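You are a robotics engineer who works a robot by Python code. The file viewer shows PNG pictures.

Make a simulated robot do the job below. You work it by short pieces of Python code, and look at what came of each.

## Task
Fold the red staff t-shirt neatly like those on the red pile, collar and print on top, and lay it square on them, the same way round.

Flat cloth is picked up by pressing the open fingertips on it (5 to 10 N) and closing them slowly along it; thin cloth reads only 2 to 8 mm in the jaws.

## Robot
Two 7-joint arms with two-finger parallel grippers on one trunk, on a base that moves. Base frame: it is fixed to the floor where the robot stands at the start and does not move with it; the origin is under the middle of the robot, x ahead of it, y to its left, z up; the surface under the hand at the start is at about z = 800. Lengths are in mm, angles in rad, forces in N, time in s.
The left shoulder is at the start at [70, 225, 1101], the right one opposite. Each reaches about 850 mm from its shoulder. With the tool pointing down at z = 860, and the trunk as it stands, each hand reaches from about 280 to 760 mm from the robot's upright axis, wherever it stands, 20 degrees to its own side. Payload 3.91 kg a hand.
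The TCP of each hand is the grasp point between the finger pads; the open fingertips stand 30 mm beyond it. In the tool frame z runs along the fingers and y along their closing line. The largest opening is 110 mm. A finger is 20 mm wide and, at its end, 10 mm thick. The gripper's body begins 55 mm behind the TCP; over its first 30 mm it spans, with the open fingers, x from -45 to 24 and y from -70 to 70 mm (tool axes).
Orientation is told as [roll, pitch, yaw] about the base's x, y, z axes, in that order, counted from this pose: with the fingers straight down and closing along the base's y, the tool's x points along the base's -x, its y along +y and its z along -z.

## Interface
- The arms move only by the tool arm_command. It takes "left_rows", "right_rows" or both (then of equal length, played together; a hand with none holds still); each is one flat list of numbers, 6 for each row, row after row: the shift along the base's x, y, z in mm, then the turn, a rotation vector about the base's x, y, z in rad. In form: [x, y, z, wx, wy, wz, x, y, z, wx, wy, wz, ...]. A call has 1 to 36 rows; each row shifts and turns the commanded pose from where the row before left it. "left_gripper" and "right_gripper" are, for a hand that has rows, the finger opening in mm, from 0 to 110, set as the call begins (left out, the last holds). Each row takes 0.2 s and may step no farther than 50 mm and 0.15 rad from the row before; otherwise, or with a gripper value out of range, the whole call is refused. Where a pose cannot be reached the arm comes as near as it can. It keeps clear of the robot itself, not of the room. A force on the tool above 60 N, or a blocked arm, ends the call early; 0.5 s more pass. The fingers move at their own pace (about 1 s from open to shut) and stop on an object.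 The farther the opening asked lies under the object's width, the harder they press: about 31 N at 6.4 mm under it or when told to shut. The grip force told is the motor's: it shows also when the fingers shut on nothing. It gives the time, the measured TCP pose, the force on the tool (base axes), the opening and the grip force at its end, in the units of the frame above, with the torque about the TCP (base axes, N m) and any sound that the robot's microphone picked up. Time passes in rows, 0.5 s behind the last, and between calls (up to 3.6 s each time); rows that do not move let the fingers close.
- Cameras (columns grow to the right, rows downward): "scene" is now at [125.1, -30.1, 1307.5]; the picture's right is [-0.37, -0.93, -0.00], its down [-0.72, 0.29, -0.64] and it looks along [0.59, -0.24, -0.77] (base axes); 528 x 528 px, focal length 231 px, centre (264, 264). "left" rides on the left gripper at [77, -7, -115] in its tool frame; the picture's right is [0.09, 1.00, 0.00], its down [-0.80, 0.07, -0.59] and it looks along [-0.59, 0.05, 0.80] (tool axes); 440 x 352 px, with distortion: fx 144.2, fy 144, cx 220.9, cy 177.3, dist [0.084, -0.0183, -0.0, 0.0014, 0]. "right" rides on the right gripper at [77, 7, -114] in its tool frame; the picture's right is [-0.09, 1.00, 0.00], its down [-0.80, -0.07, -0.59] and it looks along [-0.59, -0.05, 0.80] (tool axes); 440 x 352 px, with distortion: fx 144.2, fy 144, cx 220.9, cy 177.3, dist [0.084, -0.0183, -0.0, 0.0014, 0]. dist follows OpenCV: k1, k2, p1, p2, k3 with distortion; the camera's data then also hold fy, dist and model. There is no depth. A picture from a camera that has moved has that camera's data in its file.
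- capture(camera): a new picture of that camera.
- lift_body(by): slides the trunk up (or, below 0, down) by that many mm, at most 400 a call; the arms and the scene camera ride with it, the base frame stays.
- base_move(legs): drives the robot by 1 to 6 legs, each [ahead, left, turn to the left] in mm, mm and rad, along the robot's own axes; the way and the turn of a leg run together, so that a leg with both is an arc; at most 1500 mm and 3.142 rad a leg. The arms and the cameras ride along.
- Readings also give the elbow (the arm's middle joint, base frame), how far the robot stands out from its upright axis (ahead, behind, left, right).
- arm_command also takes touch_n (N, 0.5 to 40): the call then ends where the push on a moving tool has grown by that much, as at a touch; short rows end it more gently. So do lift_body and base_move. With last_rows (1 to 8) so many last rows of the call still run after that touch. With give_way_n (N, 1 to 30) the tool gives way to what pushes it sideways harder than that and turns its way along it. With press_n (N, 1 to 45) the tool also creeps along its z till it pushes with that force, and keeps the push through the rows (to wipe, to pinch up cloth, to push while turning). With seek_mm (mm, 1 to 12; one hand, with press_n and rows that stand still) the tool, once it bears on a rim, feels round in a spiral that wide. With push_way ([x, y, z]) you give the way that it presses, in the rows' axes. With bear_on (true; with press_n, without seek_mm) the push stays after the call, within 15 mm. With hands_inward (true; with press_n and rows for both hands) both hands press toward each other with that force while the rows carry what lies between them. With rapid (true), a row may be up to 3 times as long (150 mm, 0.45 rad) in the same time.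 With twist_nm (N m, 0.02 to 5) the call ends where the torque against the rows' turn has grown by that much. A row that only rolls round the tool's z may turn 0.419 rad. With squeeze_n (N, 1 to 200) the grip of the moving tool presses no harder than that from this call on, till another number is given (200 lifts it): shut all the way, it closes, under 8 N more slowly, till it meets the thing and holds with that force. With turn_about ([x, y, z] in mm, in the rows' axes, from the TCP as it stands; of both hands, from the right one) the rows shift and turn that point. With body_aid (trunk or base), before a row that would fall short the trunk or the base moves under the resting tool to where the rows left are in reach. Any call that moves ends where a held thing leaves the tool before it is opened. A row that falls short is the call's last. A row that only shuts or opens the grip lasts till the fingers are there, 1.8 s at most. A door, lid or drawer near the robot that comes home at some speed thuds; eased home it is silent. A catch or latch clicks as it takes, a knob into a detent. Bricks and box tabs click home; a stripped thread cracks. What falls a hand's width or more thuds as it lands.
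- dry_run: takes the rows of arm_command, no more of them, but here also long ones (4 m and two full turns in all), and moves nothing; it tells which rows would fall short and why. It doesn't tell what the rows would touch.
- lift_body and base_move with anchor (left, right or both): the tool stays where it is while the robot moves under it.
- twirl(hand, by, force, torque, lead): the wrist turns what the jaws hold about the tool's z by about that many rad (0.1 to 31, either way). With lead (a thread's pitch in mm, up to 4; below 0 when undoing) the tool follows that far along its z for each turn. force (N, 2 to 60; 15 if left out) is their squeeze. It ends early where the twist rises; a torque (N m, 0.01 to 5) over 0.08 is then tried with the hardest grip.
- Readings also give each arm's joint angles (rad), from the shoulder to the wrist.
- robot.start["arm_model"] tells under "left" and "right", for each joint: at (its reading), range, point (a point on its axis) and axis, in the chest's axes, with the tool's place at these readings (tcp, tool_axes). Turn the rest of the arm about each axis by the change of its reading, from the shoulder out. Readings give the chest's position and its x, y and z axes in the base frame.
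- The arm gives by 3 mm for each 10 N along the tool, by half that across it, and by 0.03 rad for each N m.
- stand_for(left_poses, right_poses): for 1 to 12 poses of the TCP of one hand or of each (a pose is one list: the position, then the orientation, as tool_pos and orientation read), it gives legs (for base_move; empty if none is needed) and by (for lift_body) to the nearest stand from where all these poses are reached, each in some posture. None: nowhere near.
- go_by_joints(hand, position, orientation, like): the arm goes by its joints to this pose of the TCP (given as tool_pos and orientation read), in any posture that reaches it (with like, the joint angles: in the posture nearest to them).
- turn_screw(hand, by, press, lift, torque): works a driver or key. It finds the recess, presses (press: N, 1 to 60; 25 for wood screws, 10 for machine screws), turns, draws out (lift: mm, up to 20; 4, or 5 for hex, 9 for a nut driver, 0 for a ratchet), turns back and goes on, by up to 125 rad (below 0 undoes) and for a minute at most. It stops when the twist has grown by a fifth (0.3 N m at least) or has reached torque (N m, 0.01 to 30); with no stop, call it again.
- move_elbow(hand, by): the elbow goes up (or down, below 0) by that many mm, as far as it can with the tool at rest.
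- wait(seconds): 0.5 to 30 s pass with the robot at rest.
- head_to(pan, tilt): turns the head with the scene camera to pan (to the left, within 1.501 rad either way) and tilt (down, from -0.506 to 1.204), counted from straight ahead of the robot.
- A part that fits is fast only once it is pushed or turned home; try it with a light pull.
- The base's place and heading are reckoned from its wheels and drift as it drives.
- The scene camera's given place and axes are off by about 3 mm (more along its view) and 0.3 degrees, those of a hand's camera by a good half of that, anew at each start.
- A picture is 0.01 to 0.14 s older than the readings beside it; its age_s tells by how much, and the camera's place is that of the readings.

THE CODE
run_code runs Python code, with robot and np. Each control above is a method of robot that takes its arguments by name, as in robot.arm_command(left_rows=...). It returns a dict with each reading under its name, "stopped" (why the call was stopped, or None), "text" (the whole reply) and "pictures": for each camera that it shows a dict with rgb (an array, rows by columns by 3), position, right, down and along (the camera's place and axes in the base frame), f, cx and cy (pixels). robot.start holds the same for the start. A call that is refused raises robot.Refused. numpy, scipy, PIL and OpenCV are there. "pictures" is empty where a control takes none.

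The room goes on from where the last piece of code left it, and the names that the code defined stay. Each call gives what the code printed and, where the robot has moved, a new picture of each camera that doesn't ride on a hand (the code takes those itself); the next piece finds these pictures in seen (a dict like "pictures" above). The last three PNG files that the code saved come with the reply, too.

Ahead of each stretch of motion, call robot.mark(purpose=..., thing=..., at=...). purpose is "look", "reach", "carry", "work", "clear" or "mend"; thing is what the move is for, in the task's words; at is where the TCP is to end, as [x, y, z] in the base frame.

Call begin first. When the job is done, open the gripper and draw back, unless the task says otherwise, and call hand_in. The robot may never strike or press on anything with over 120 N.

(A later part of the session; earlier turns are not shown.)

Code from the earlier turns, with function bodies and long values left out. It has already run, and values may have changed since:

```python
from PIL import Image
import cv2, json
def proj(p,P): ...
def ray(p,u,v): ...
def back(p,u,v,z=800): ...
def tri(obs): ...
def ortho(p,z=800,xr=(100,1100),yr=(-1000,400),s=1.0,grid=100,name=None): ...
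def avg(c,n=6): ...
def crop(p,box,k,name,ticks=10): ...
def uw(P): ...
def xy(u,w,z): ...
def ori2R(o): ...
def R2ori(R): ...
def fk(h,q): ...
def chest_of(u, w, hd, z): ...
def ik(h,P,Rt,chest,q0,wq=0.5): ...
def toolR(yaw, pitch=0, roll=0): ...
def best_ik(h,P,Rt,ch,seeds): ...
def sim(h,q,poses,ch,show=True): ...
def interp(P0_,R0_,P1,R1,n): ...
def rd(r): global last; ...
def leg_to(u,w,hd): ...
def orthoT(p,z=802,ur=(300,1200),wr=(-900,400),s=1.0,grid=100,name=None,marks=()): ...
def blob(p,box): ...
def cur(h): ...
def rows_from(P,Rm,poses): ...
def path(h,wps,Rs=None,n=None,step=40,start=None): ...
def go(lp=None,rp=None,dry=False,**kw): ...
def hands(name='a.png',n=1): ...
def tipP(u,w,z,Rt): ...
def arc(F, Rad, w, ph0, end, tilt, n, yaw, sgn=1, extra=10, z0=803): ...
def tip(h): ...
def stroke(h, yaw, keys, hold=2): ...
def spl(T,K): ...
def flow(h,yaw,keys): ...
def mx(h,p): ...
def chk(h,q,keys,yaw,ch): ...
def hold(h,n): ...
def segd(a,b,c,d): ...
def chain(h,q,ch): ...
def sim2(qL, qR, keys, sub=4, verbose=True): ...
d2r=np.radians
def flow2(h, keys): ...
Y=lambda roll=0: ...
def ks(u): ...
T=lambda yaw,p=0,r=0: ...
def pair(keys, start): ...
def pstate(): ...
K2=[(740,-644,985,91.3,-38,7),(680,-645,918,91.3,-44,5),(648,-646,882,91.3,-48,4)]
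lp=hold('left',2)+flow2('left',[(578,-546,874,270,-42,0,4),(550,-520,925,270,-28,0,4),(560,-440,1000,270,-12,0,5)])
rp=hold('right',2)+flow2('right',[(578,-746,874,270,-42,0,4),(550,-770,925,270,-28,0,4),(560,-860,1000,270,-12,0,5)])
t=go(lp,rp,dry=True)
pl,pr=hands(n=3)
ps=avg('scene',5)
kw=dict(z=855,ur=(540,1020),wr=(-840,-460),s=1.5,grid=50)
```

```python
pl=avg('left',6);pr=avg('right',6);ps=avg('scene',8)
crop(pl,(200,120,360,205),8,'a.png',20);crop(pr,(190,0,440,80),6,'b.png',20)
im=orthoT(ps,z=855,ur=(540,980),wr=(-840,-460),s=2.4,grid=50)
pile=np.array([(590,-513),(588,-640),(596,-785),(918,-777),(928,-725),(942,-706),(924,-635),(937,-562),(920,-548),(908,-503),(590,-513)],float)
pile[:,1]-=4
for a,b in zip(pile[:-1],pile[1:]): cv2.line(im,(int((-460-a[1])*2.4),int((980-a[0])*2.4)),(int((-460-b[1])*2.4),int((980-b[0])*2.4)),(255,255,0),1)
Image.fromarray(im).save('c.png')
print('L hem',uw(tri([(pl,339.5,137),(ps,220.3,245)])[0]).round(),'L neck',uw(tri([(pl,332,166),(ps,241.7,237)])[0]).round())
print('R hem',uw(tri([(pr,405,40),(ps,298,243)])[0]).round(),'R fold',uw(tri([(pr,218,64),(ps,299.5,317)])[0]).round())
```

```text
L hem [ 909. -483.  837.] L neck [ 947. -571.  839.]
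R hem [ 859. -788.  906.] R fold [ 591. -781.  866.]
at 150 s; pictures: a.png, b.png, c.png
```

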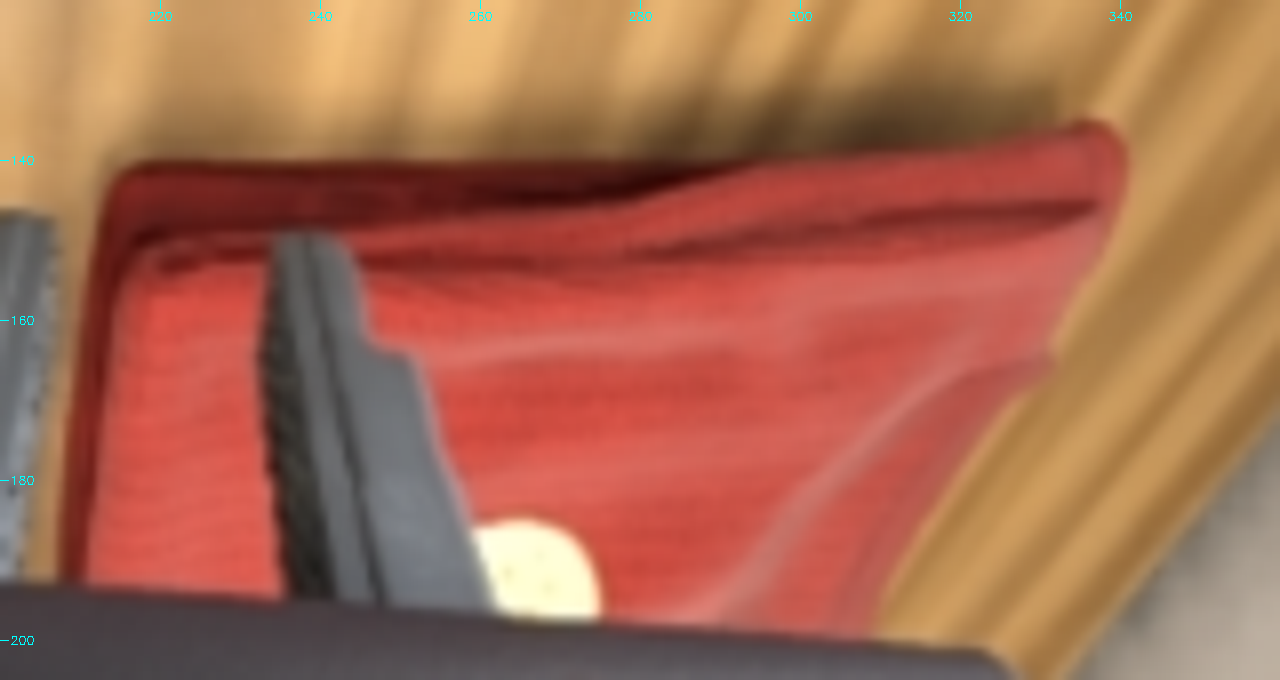

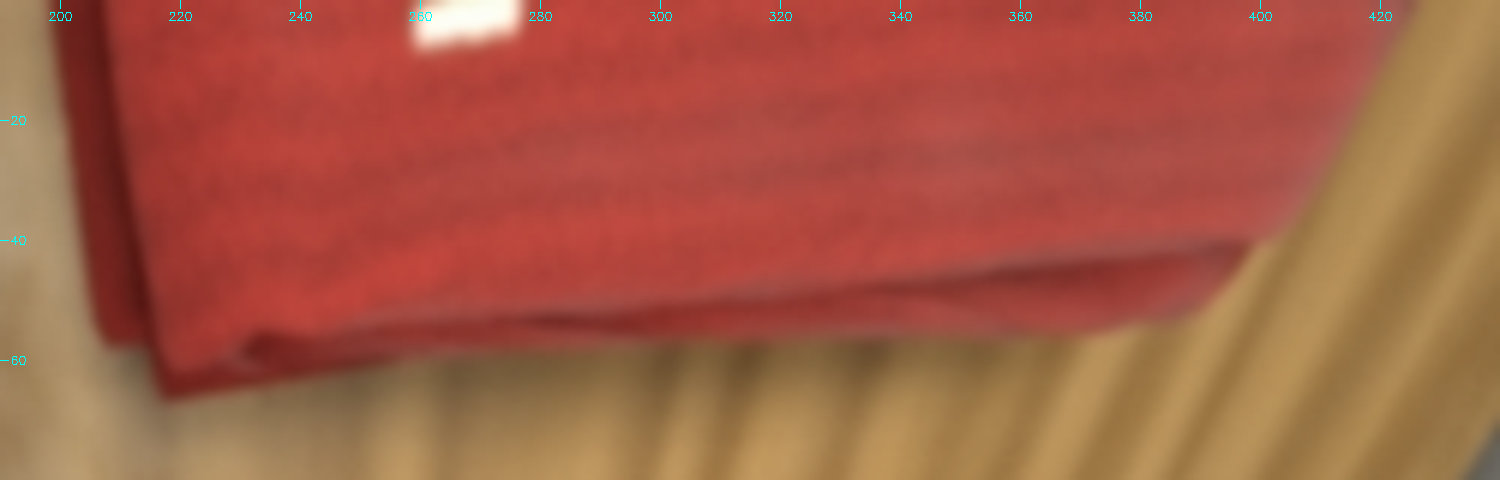

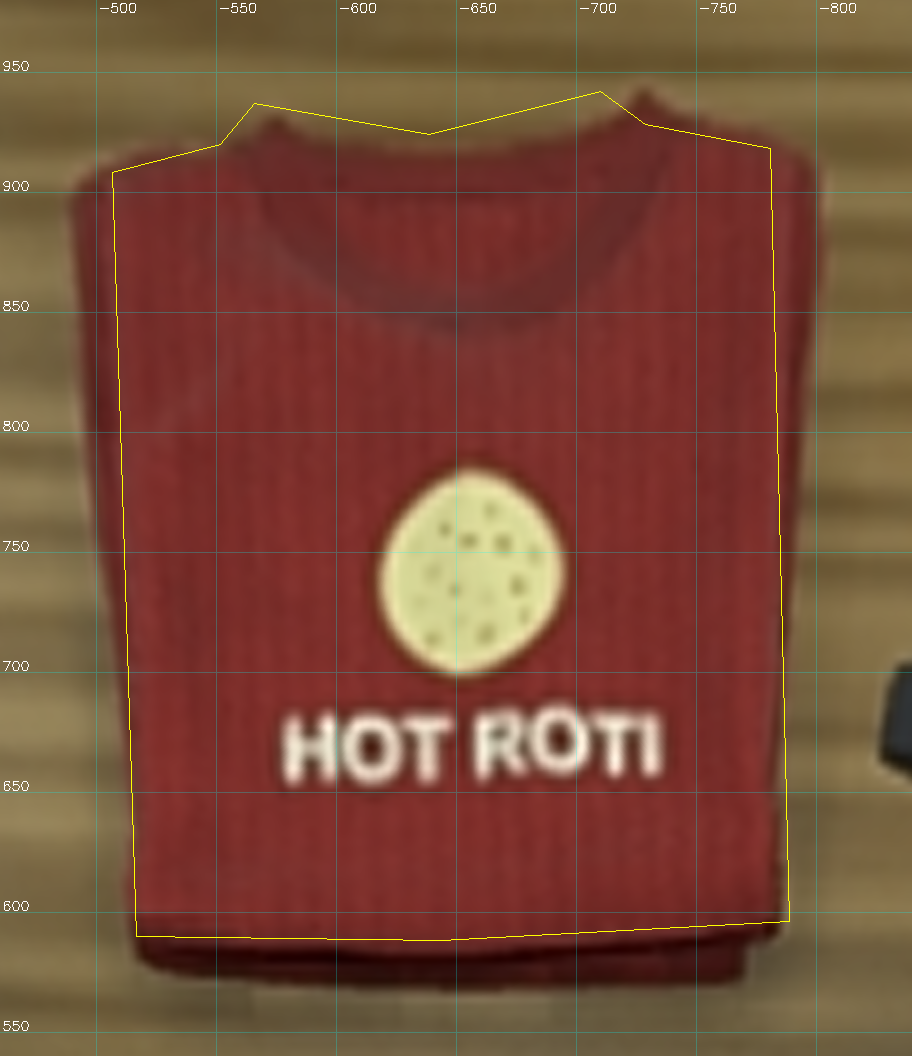

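```python
lp=flow2('left',[(800,-445,930,270,-22,0,8),(875,-450,850,270,-28,0,6)])
rp=flow2('right',[(800,-845,930,270,-22,0,8),(882,-835,850,270,-28,0,6)])
print(mx('left',lp),mx('right',rp))
t=go(lp+[tipP(878,-490,828,toolR(d2r(270),d2r(-28)))],rp+[tipP(885,-790,828,toolR(d2r(270),d2r(-28)))],dry=True)
if 'every row' in t:
    robot.mark(purpose='work',thing='folded red t-shirt: tuck its far corners square with the pile',at=xy(865,-495,860).tolist())
    r=go(lp,rp,left_gripper=0,right_gripper=0)
    pl,pr=hands(n=3)
    kw=dict(z=840,ur=(640,1000),wr=(-860,-420),s=1.8,grid=50)
    Image.fromarray(np.hstack([orthoT(pl,**kw),orthoT(pr,**kw)])).save('b.png')
```

```text
(np.float64(38.1), np.float64(0.027)) (np.float64(38.2), np.float64(0.027))
every row is in reach
left: uw [ 860.5 -449.8  876.4] ori [0.489, 0.002, -1.751] F [-0.1, 1.0, 0.4] gap 0.0 gf 24.8 q [0.927, 0.473, -1.372, 0.901, -0.579, -0.449, 0.068]
right: uw [ 868.6 -835.   876.2] ori [0.487, -0.003, -1.749] F [0.0, 1.0, 1.0] gap 0.0 gf 24.1 q [1.14, 0.325, -1.843, 0.833, -0.567, -0.293, -2.66]
base uw [ 205.5 -664.6] hd 0.2 chest z 1396.6 t 153.6 stopped None
at 154 s; pictures: scene, a.png, b.png
```

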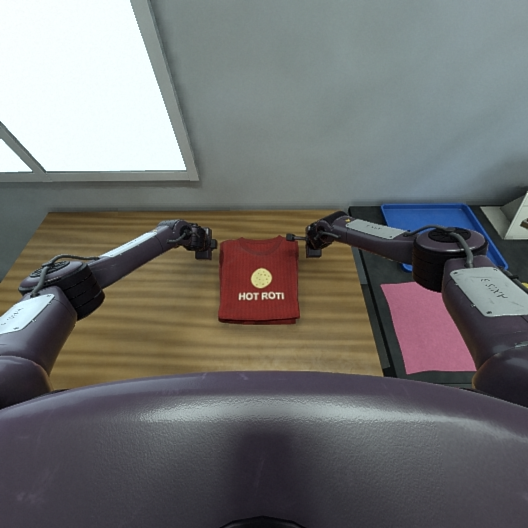

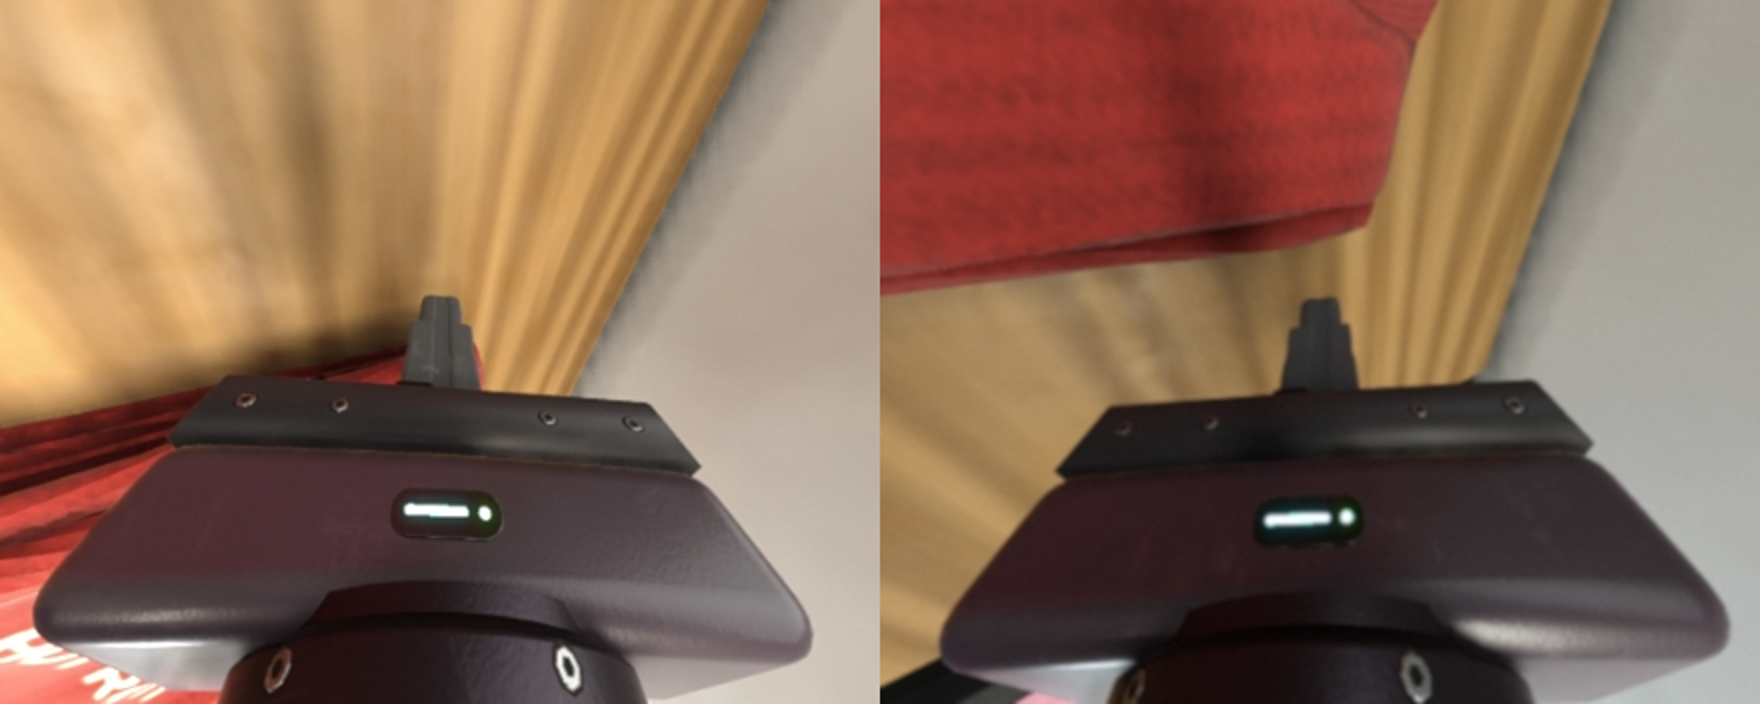

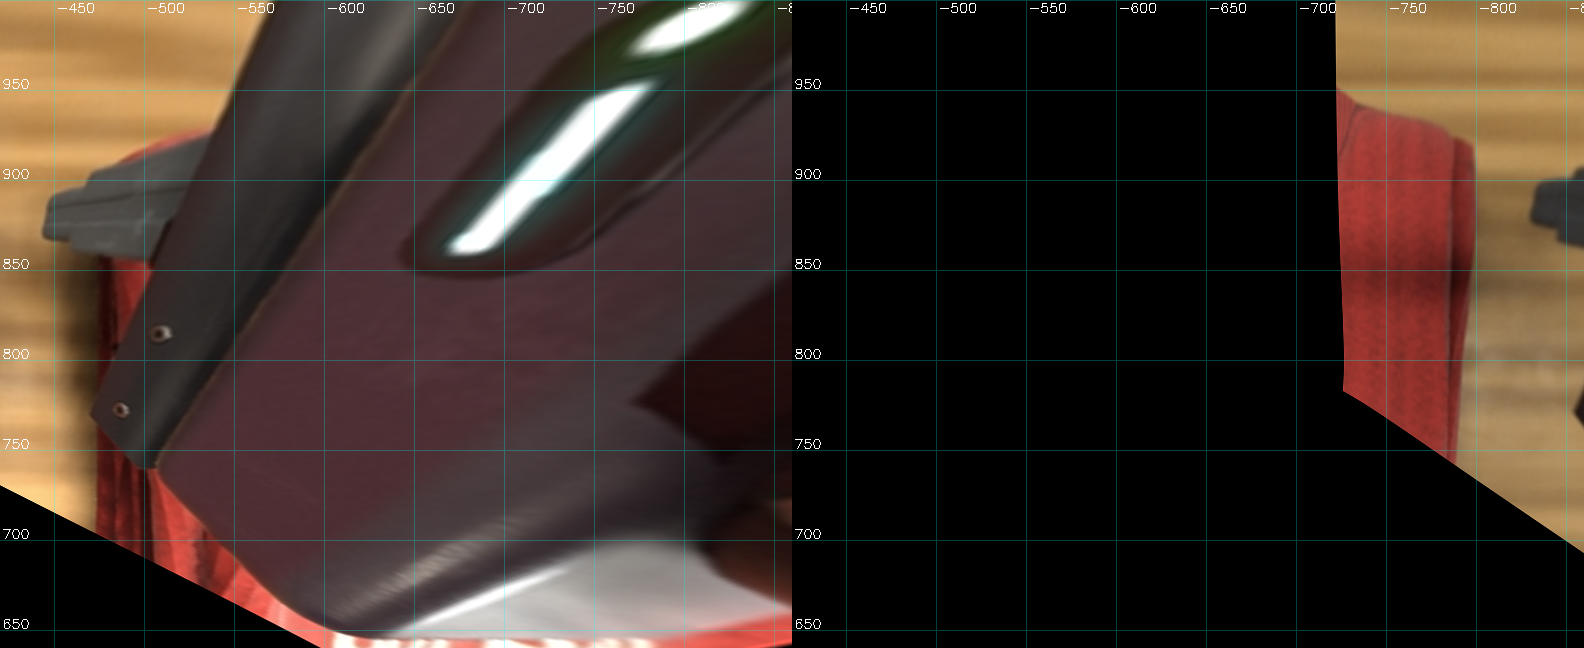

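```python
lp=flow2('left',[(880,-464,829,270,-28,0,3),(880,-490,829,270,-28,0,4),(880,-502,841,270,-28,0,3),(878,-470,855,270,-28,0,3),(820,-440,930,270,-22,0,4)])
rp=flow2('right',[(886,-816,829,270,-28,0,3),(886,-790,829,270,-28,0,4),(886,-778,841,270,-28,0,3),(884,-810,855,270,-28,0,3),(826,-845,930,270,-22,0,4)])
t=go(lp,rp,dry=True)
if 'every row' in t:
    r=go(lp,rp)
    pl,pr=hands(n=3)
    ps=avg('scene',6)
    im=orthoT(ps,z=855,ur=(540,980),wr=(-840,-460),s=2.4,grid=50)
    for a,b in zip(pile[:-1],pile[1:]): cv2.line(im,(int((-460-a[1])*2.4),int((980-a[0])*2.4)),(int((-460-b[1])*2.4),int((980-b[0])*2.4)),(255,255,0),1)
    Image.fromarray(im).save('c.png')
    kw=dict(z=845,ur=(600,1000),wr=(-860,-420),s=1.8,grid=50)
    Image.fromarray(np.hstack([orthoT(pl,**kw),orthoT(pr,**kw)])).save('b.png')
```

```text
every row is in reach
left: uw [ 808.8 -440.   958.2] ori [0.386, 0.0, -1.749] F [-0.3, 0.2, -0.3] gap 0.0 gf 24.7 q [0.967, 0.698, -1.255, 1.321, -0.949, -0.567, 0.307]
right: uw [ 814.5 -844.6  958.1] ori [0.391, 0.0, -1.749] F [-0.1, -0.5, -0.1] gap 0.0 gf 23.9 q [1.299, 0.579, -1.784, 1.316, -0.848, -0.386, -2.487]
base uw [ 205.5 -664.6] hd 0.2 chest z 1396.3 t 157.6 stopped None
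at 158 s; pictures: scene, a.png, c.png, b.png
```

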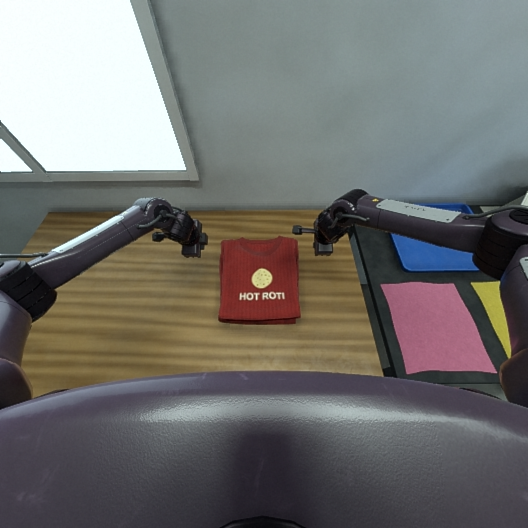

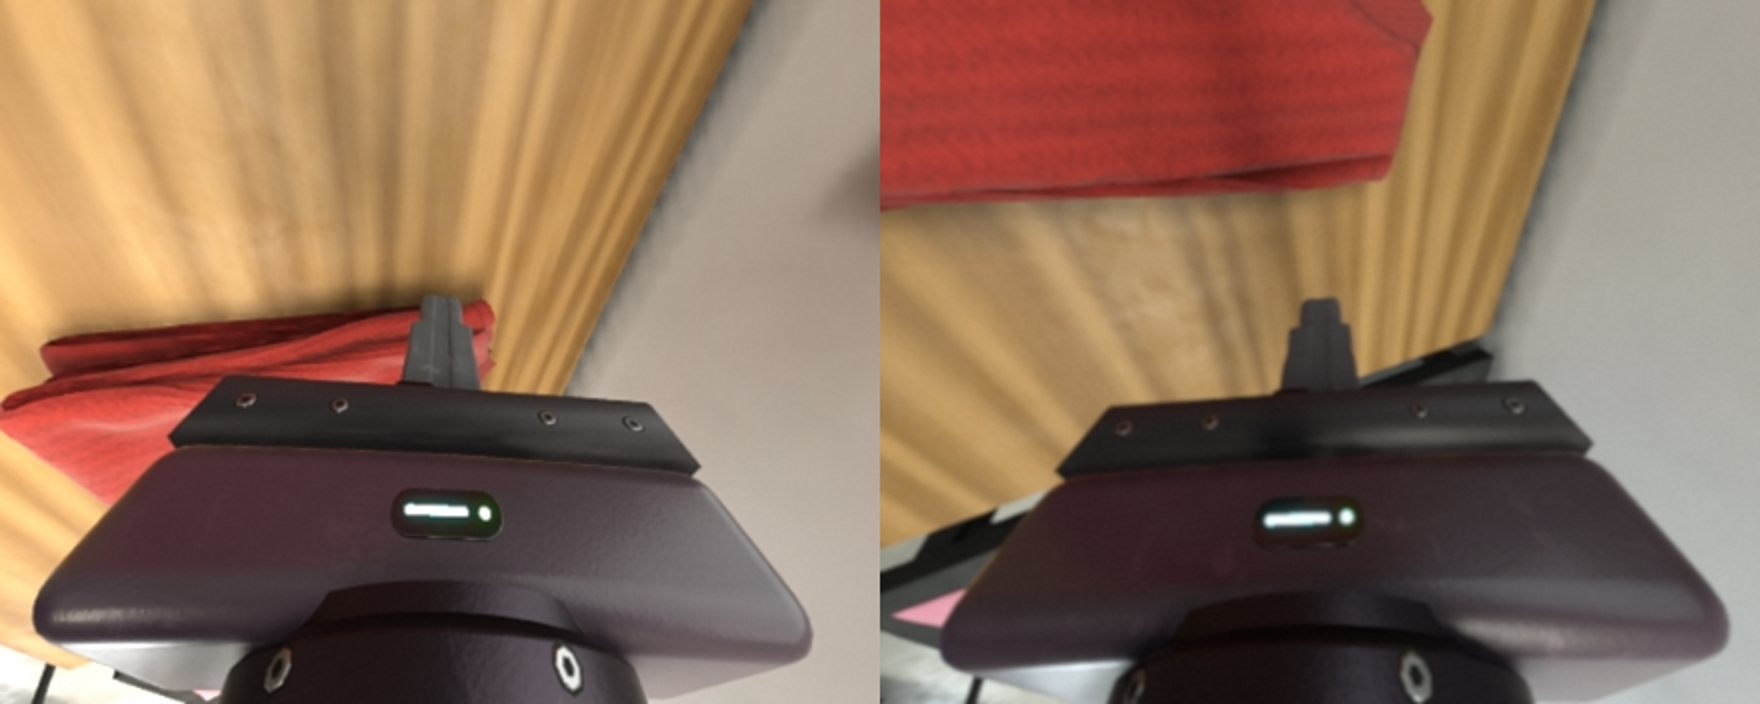

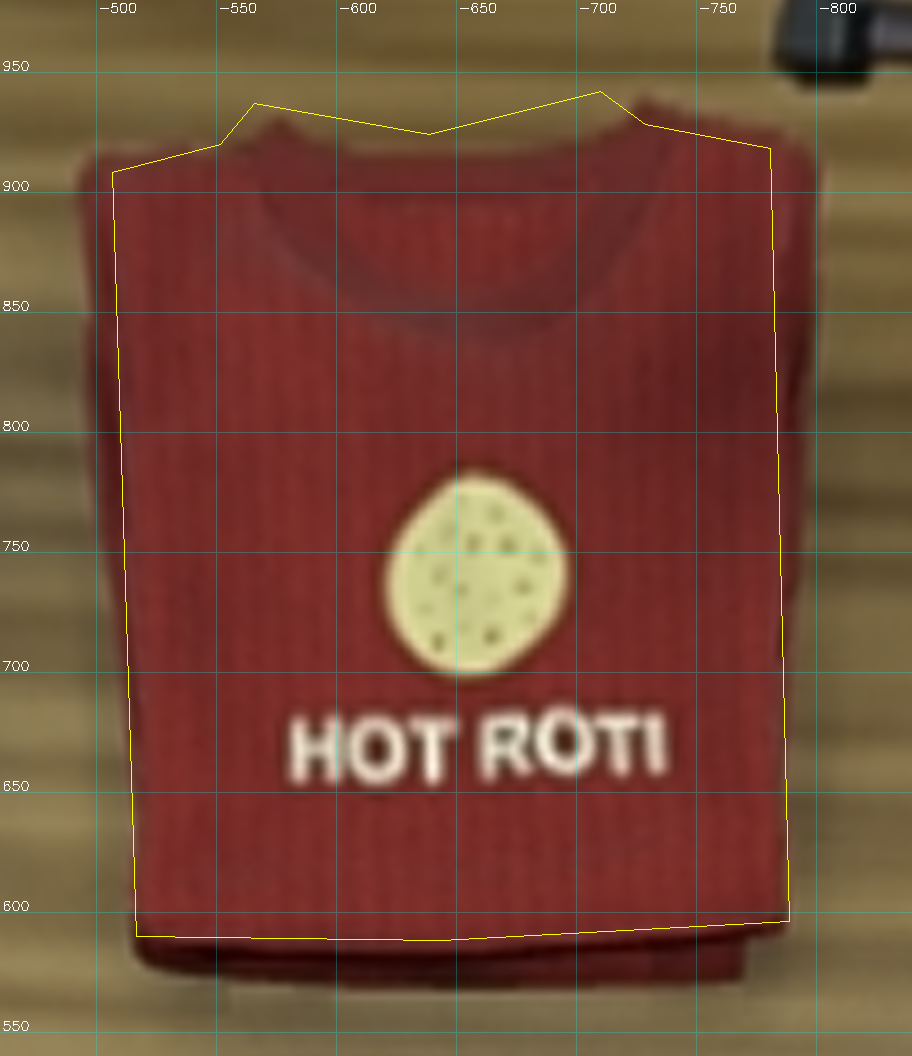

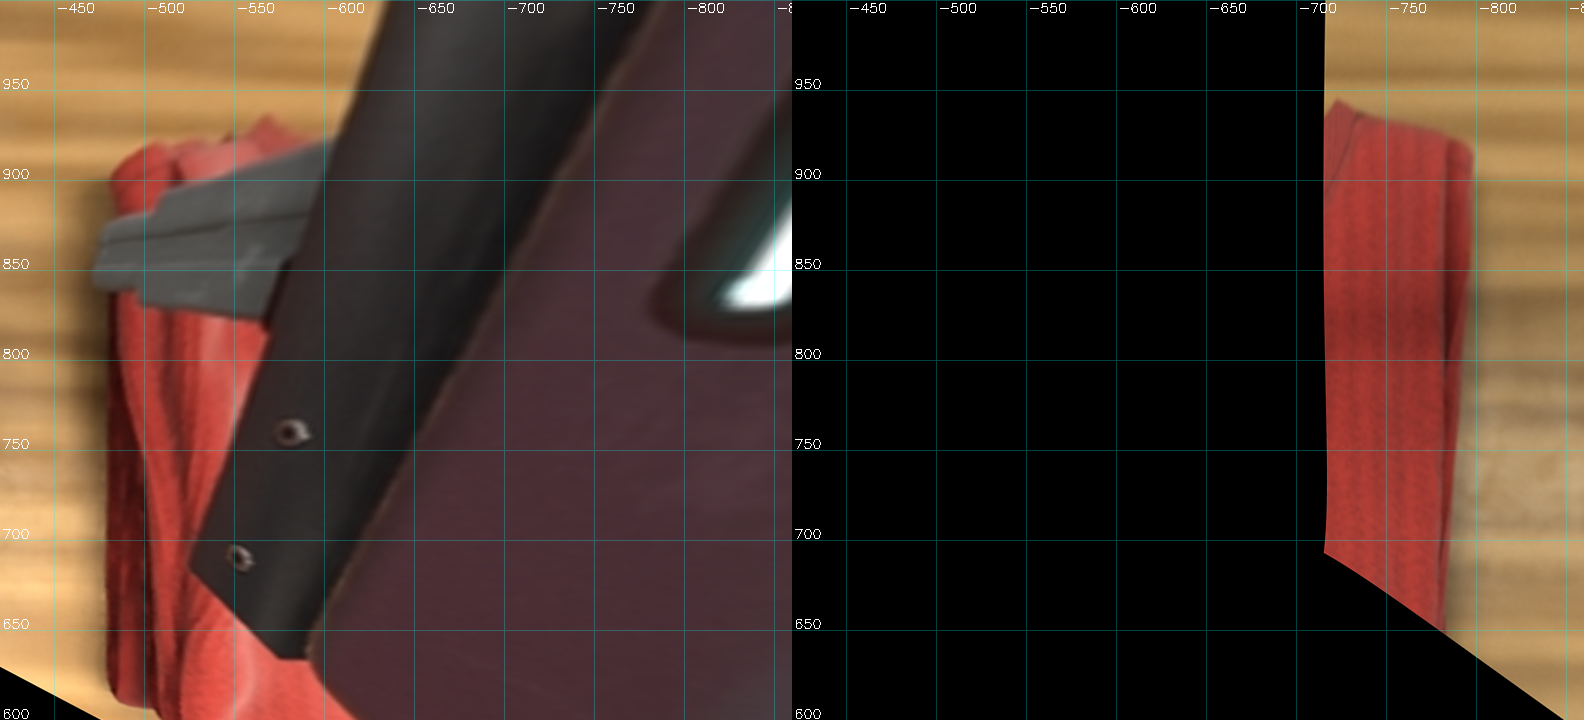

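```python
lp=flow2('left',[(620,-420,1040,270,-10,0,8)]); rp=flow2('right',[(620,-890,1040,270,-10,0,8)])
t=go(lp,rp,dry=True)
if 'every row' in t:
    robot.mark(purpose='clear',thing='folded red t-shirt on the red pile',at=lp[-1][0].tolist())
    r=go(lp,rp,left_gripper=110,right_gripper=110)
ps=avg('scene',6)
crop(ps,(190,210,330,340),7,'c.png',20)
```

```text
every row is in reach
left: uw [ 614.9 -420.2 1070. ] ori [0.173, 0.0, -1.749] F [-0.1, -1.1, -0.6] gap 110.0 gf 0.1 q [1.257, 1.133, -1.443, 2.131, -1.401, -0.342, 0.955]
right: uw [ 614.8 -890.8 1069.1] ori [0.175, 0.004, -1.745] F [-0.6, -1.1, 0.4] gap 109.6 gf 0.1 q [1.496, 1.068, -1.726, 2.15, -1.312, -0.305, -2.089]
base uw [ 205.5 -664.6] hd 0.2 chest z 1396.0 t 159.8 stopped None
at 160 s; pictures: scene, c.png
```

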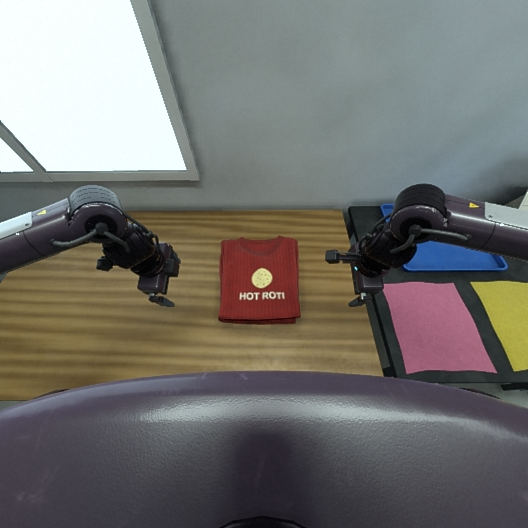

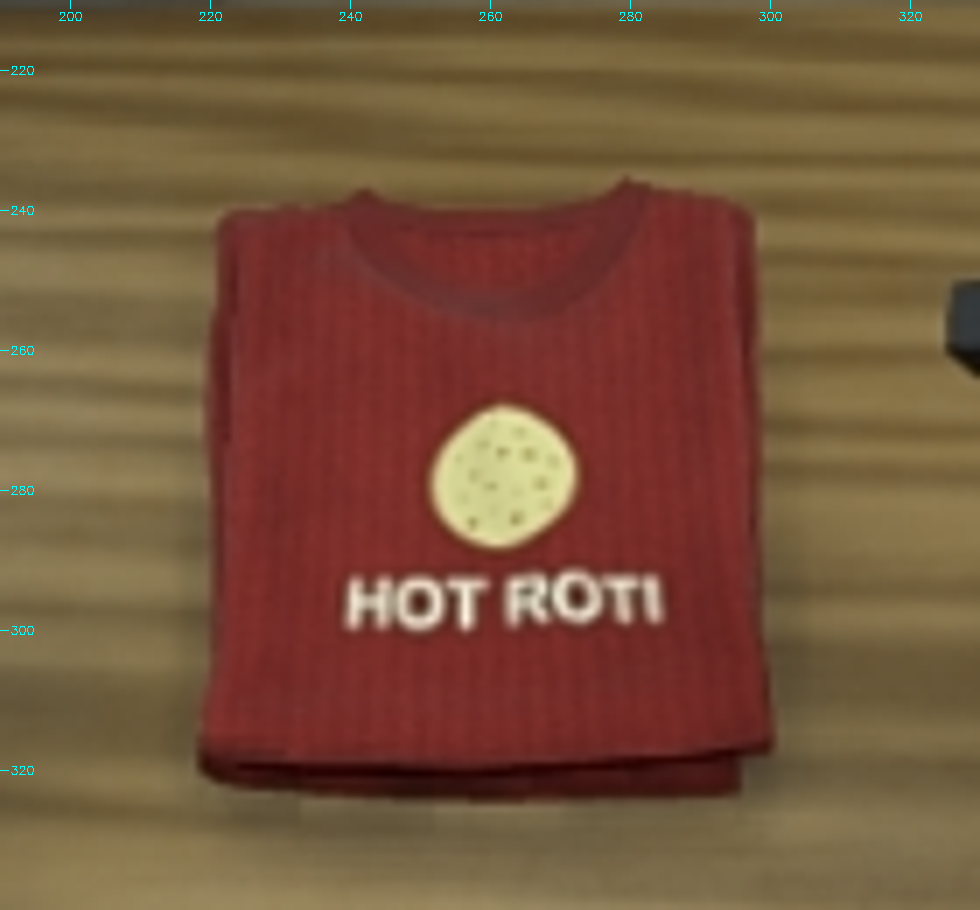

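Request:
hand_in()

```text
Handed in.
```

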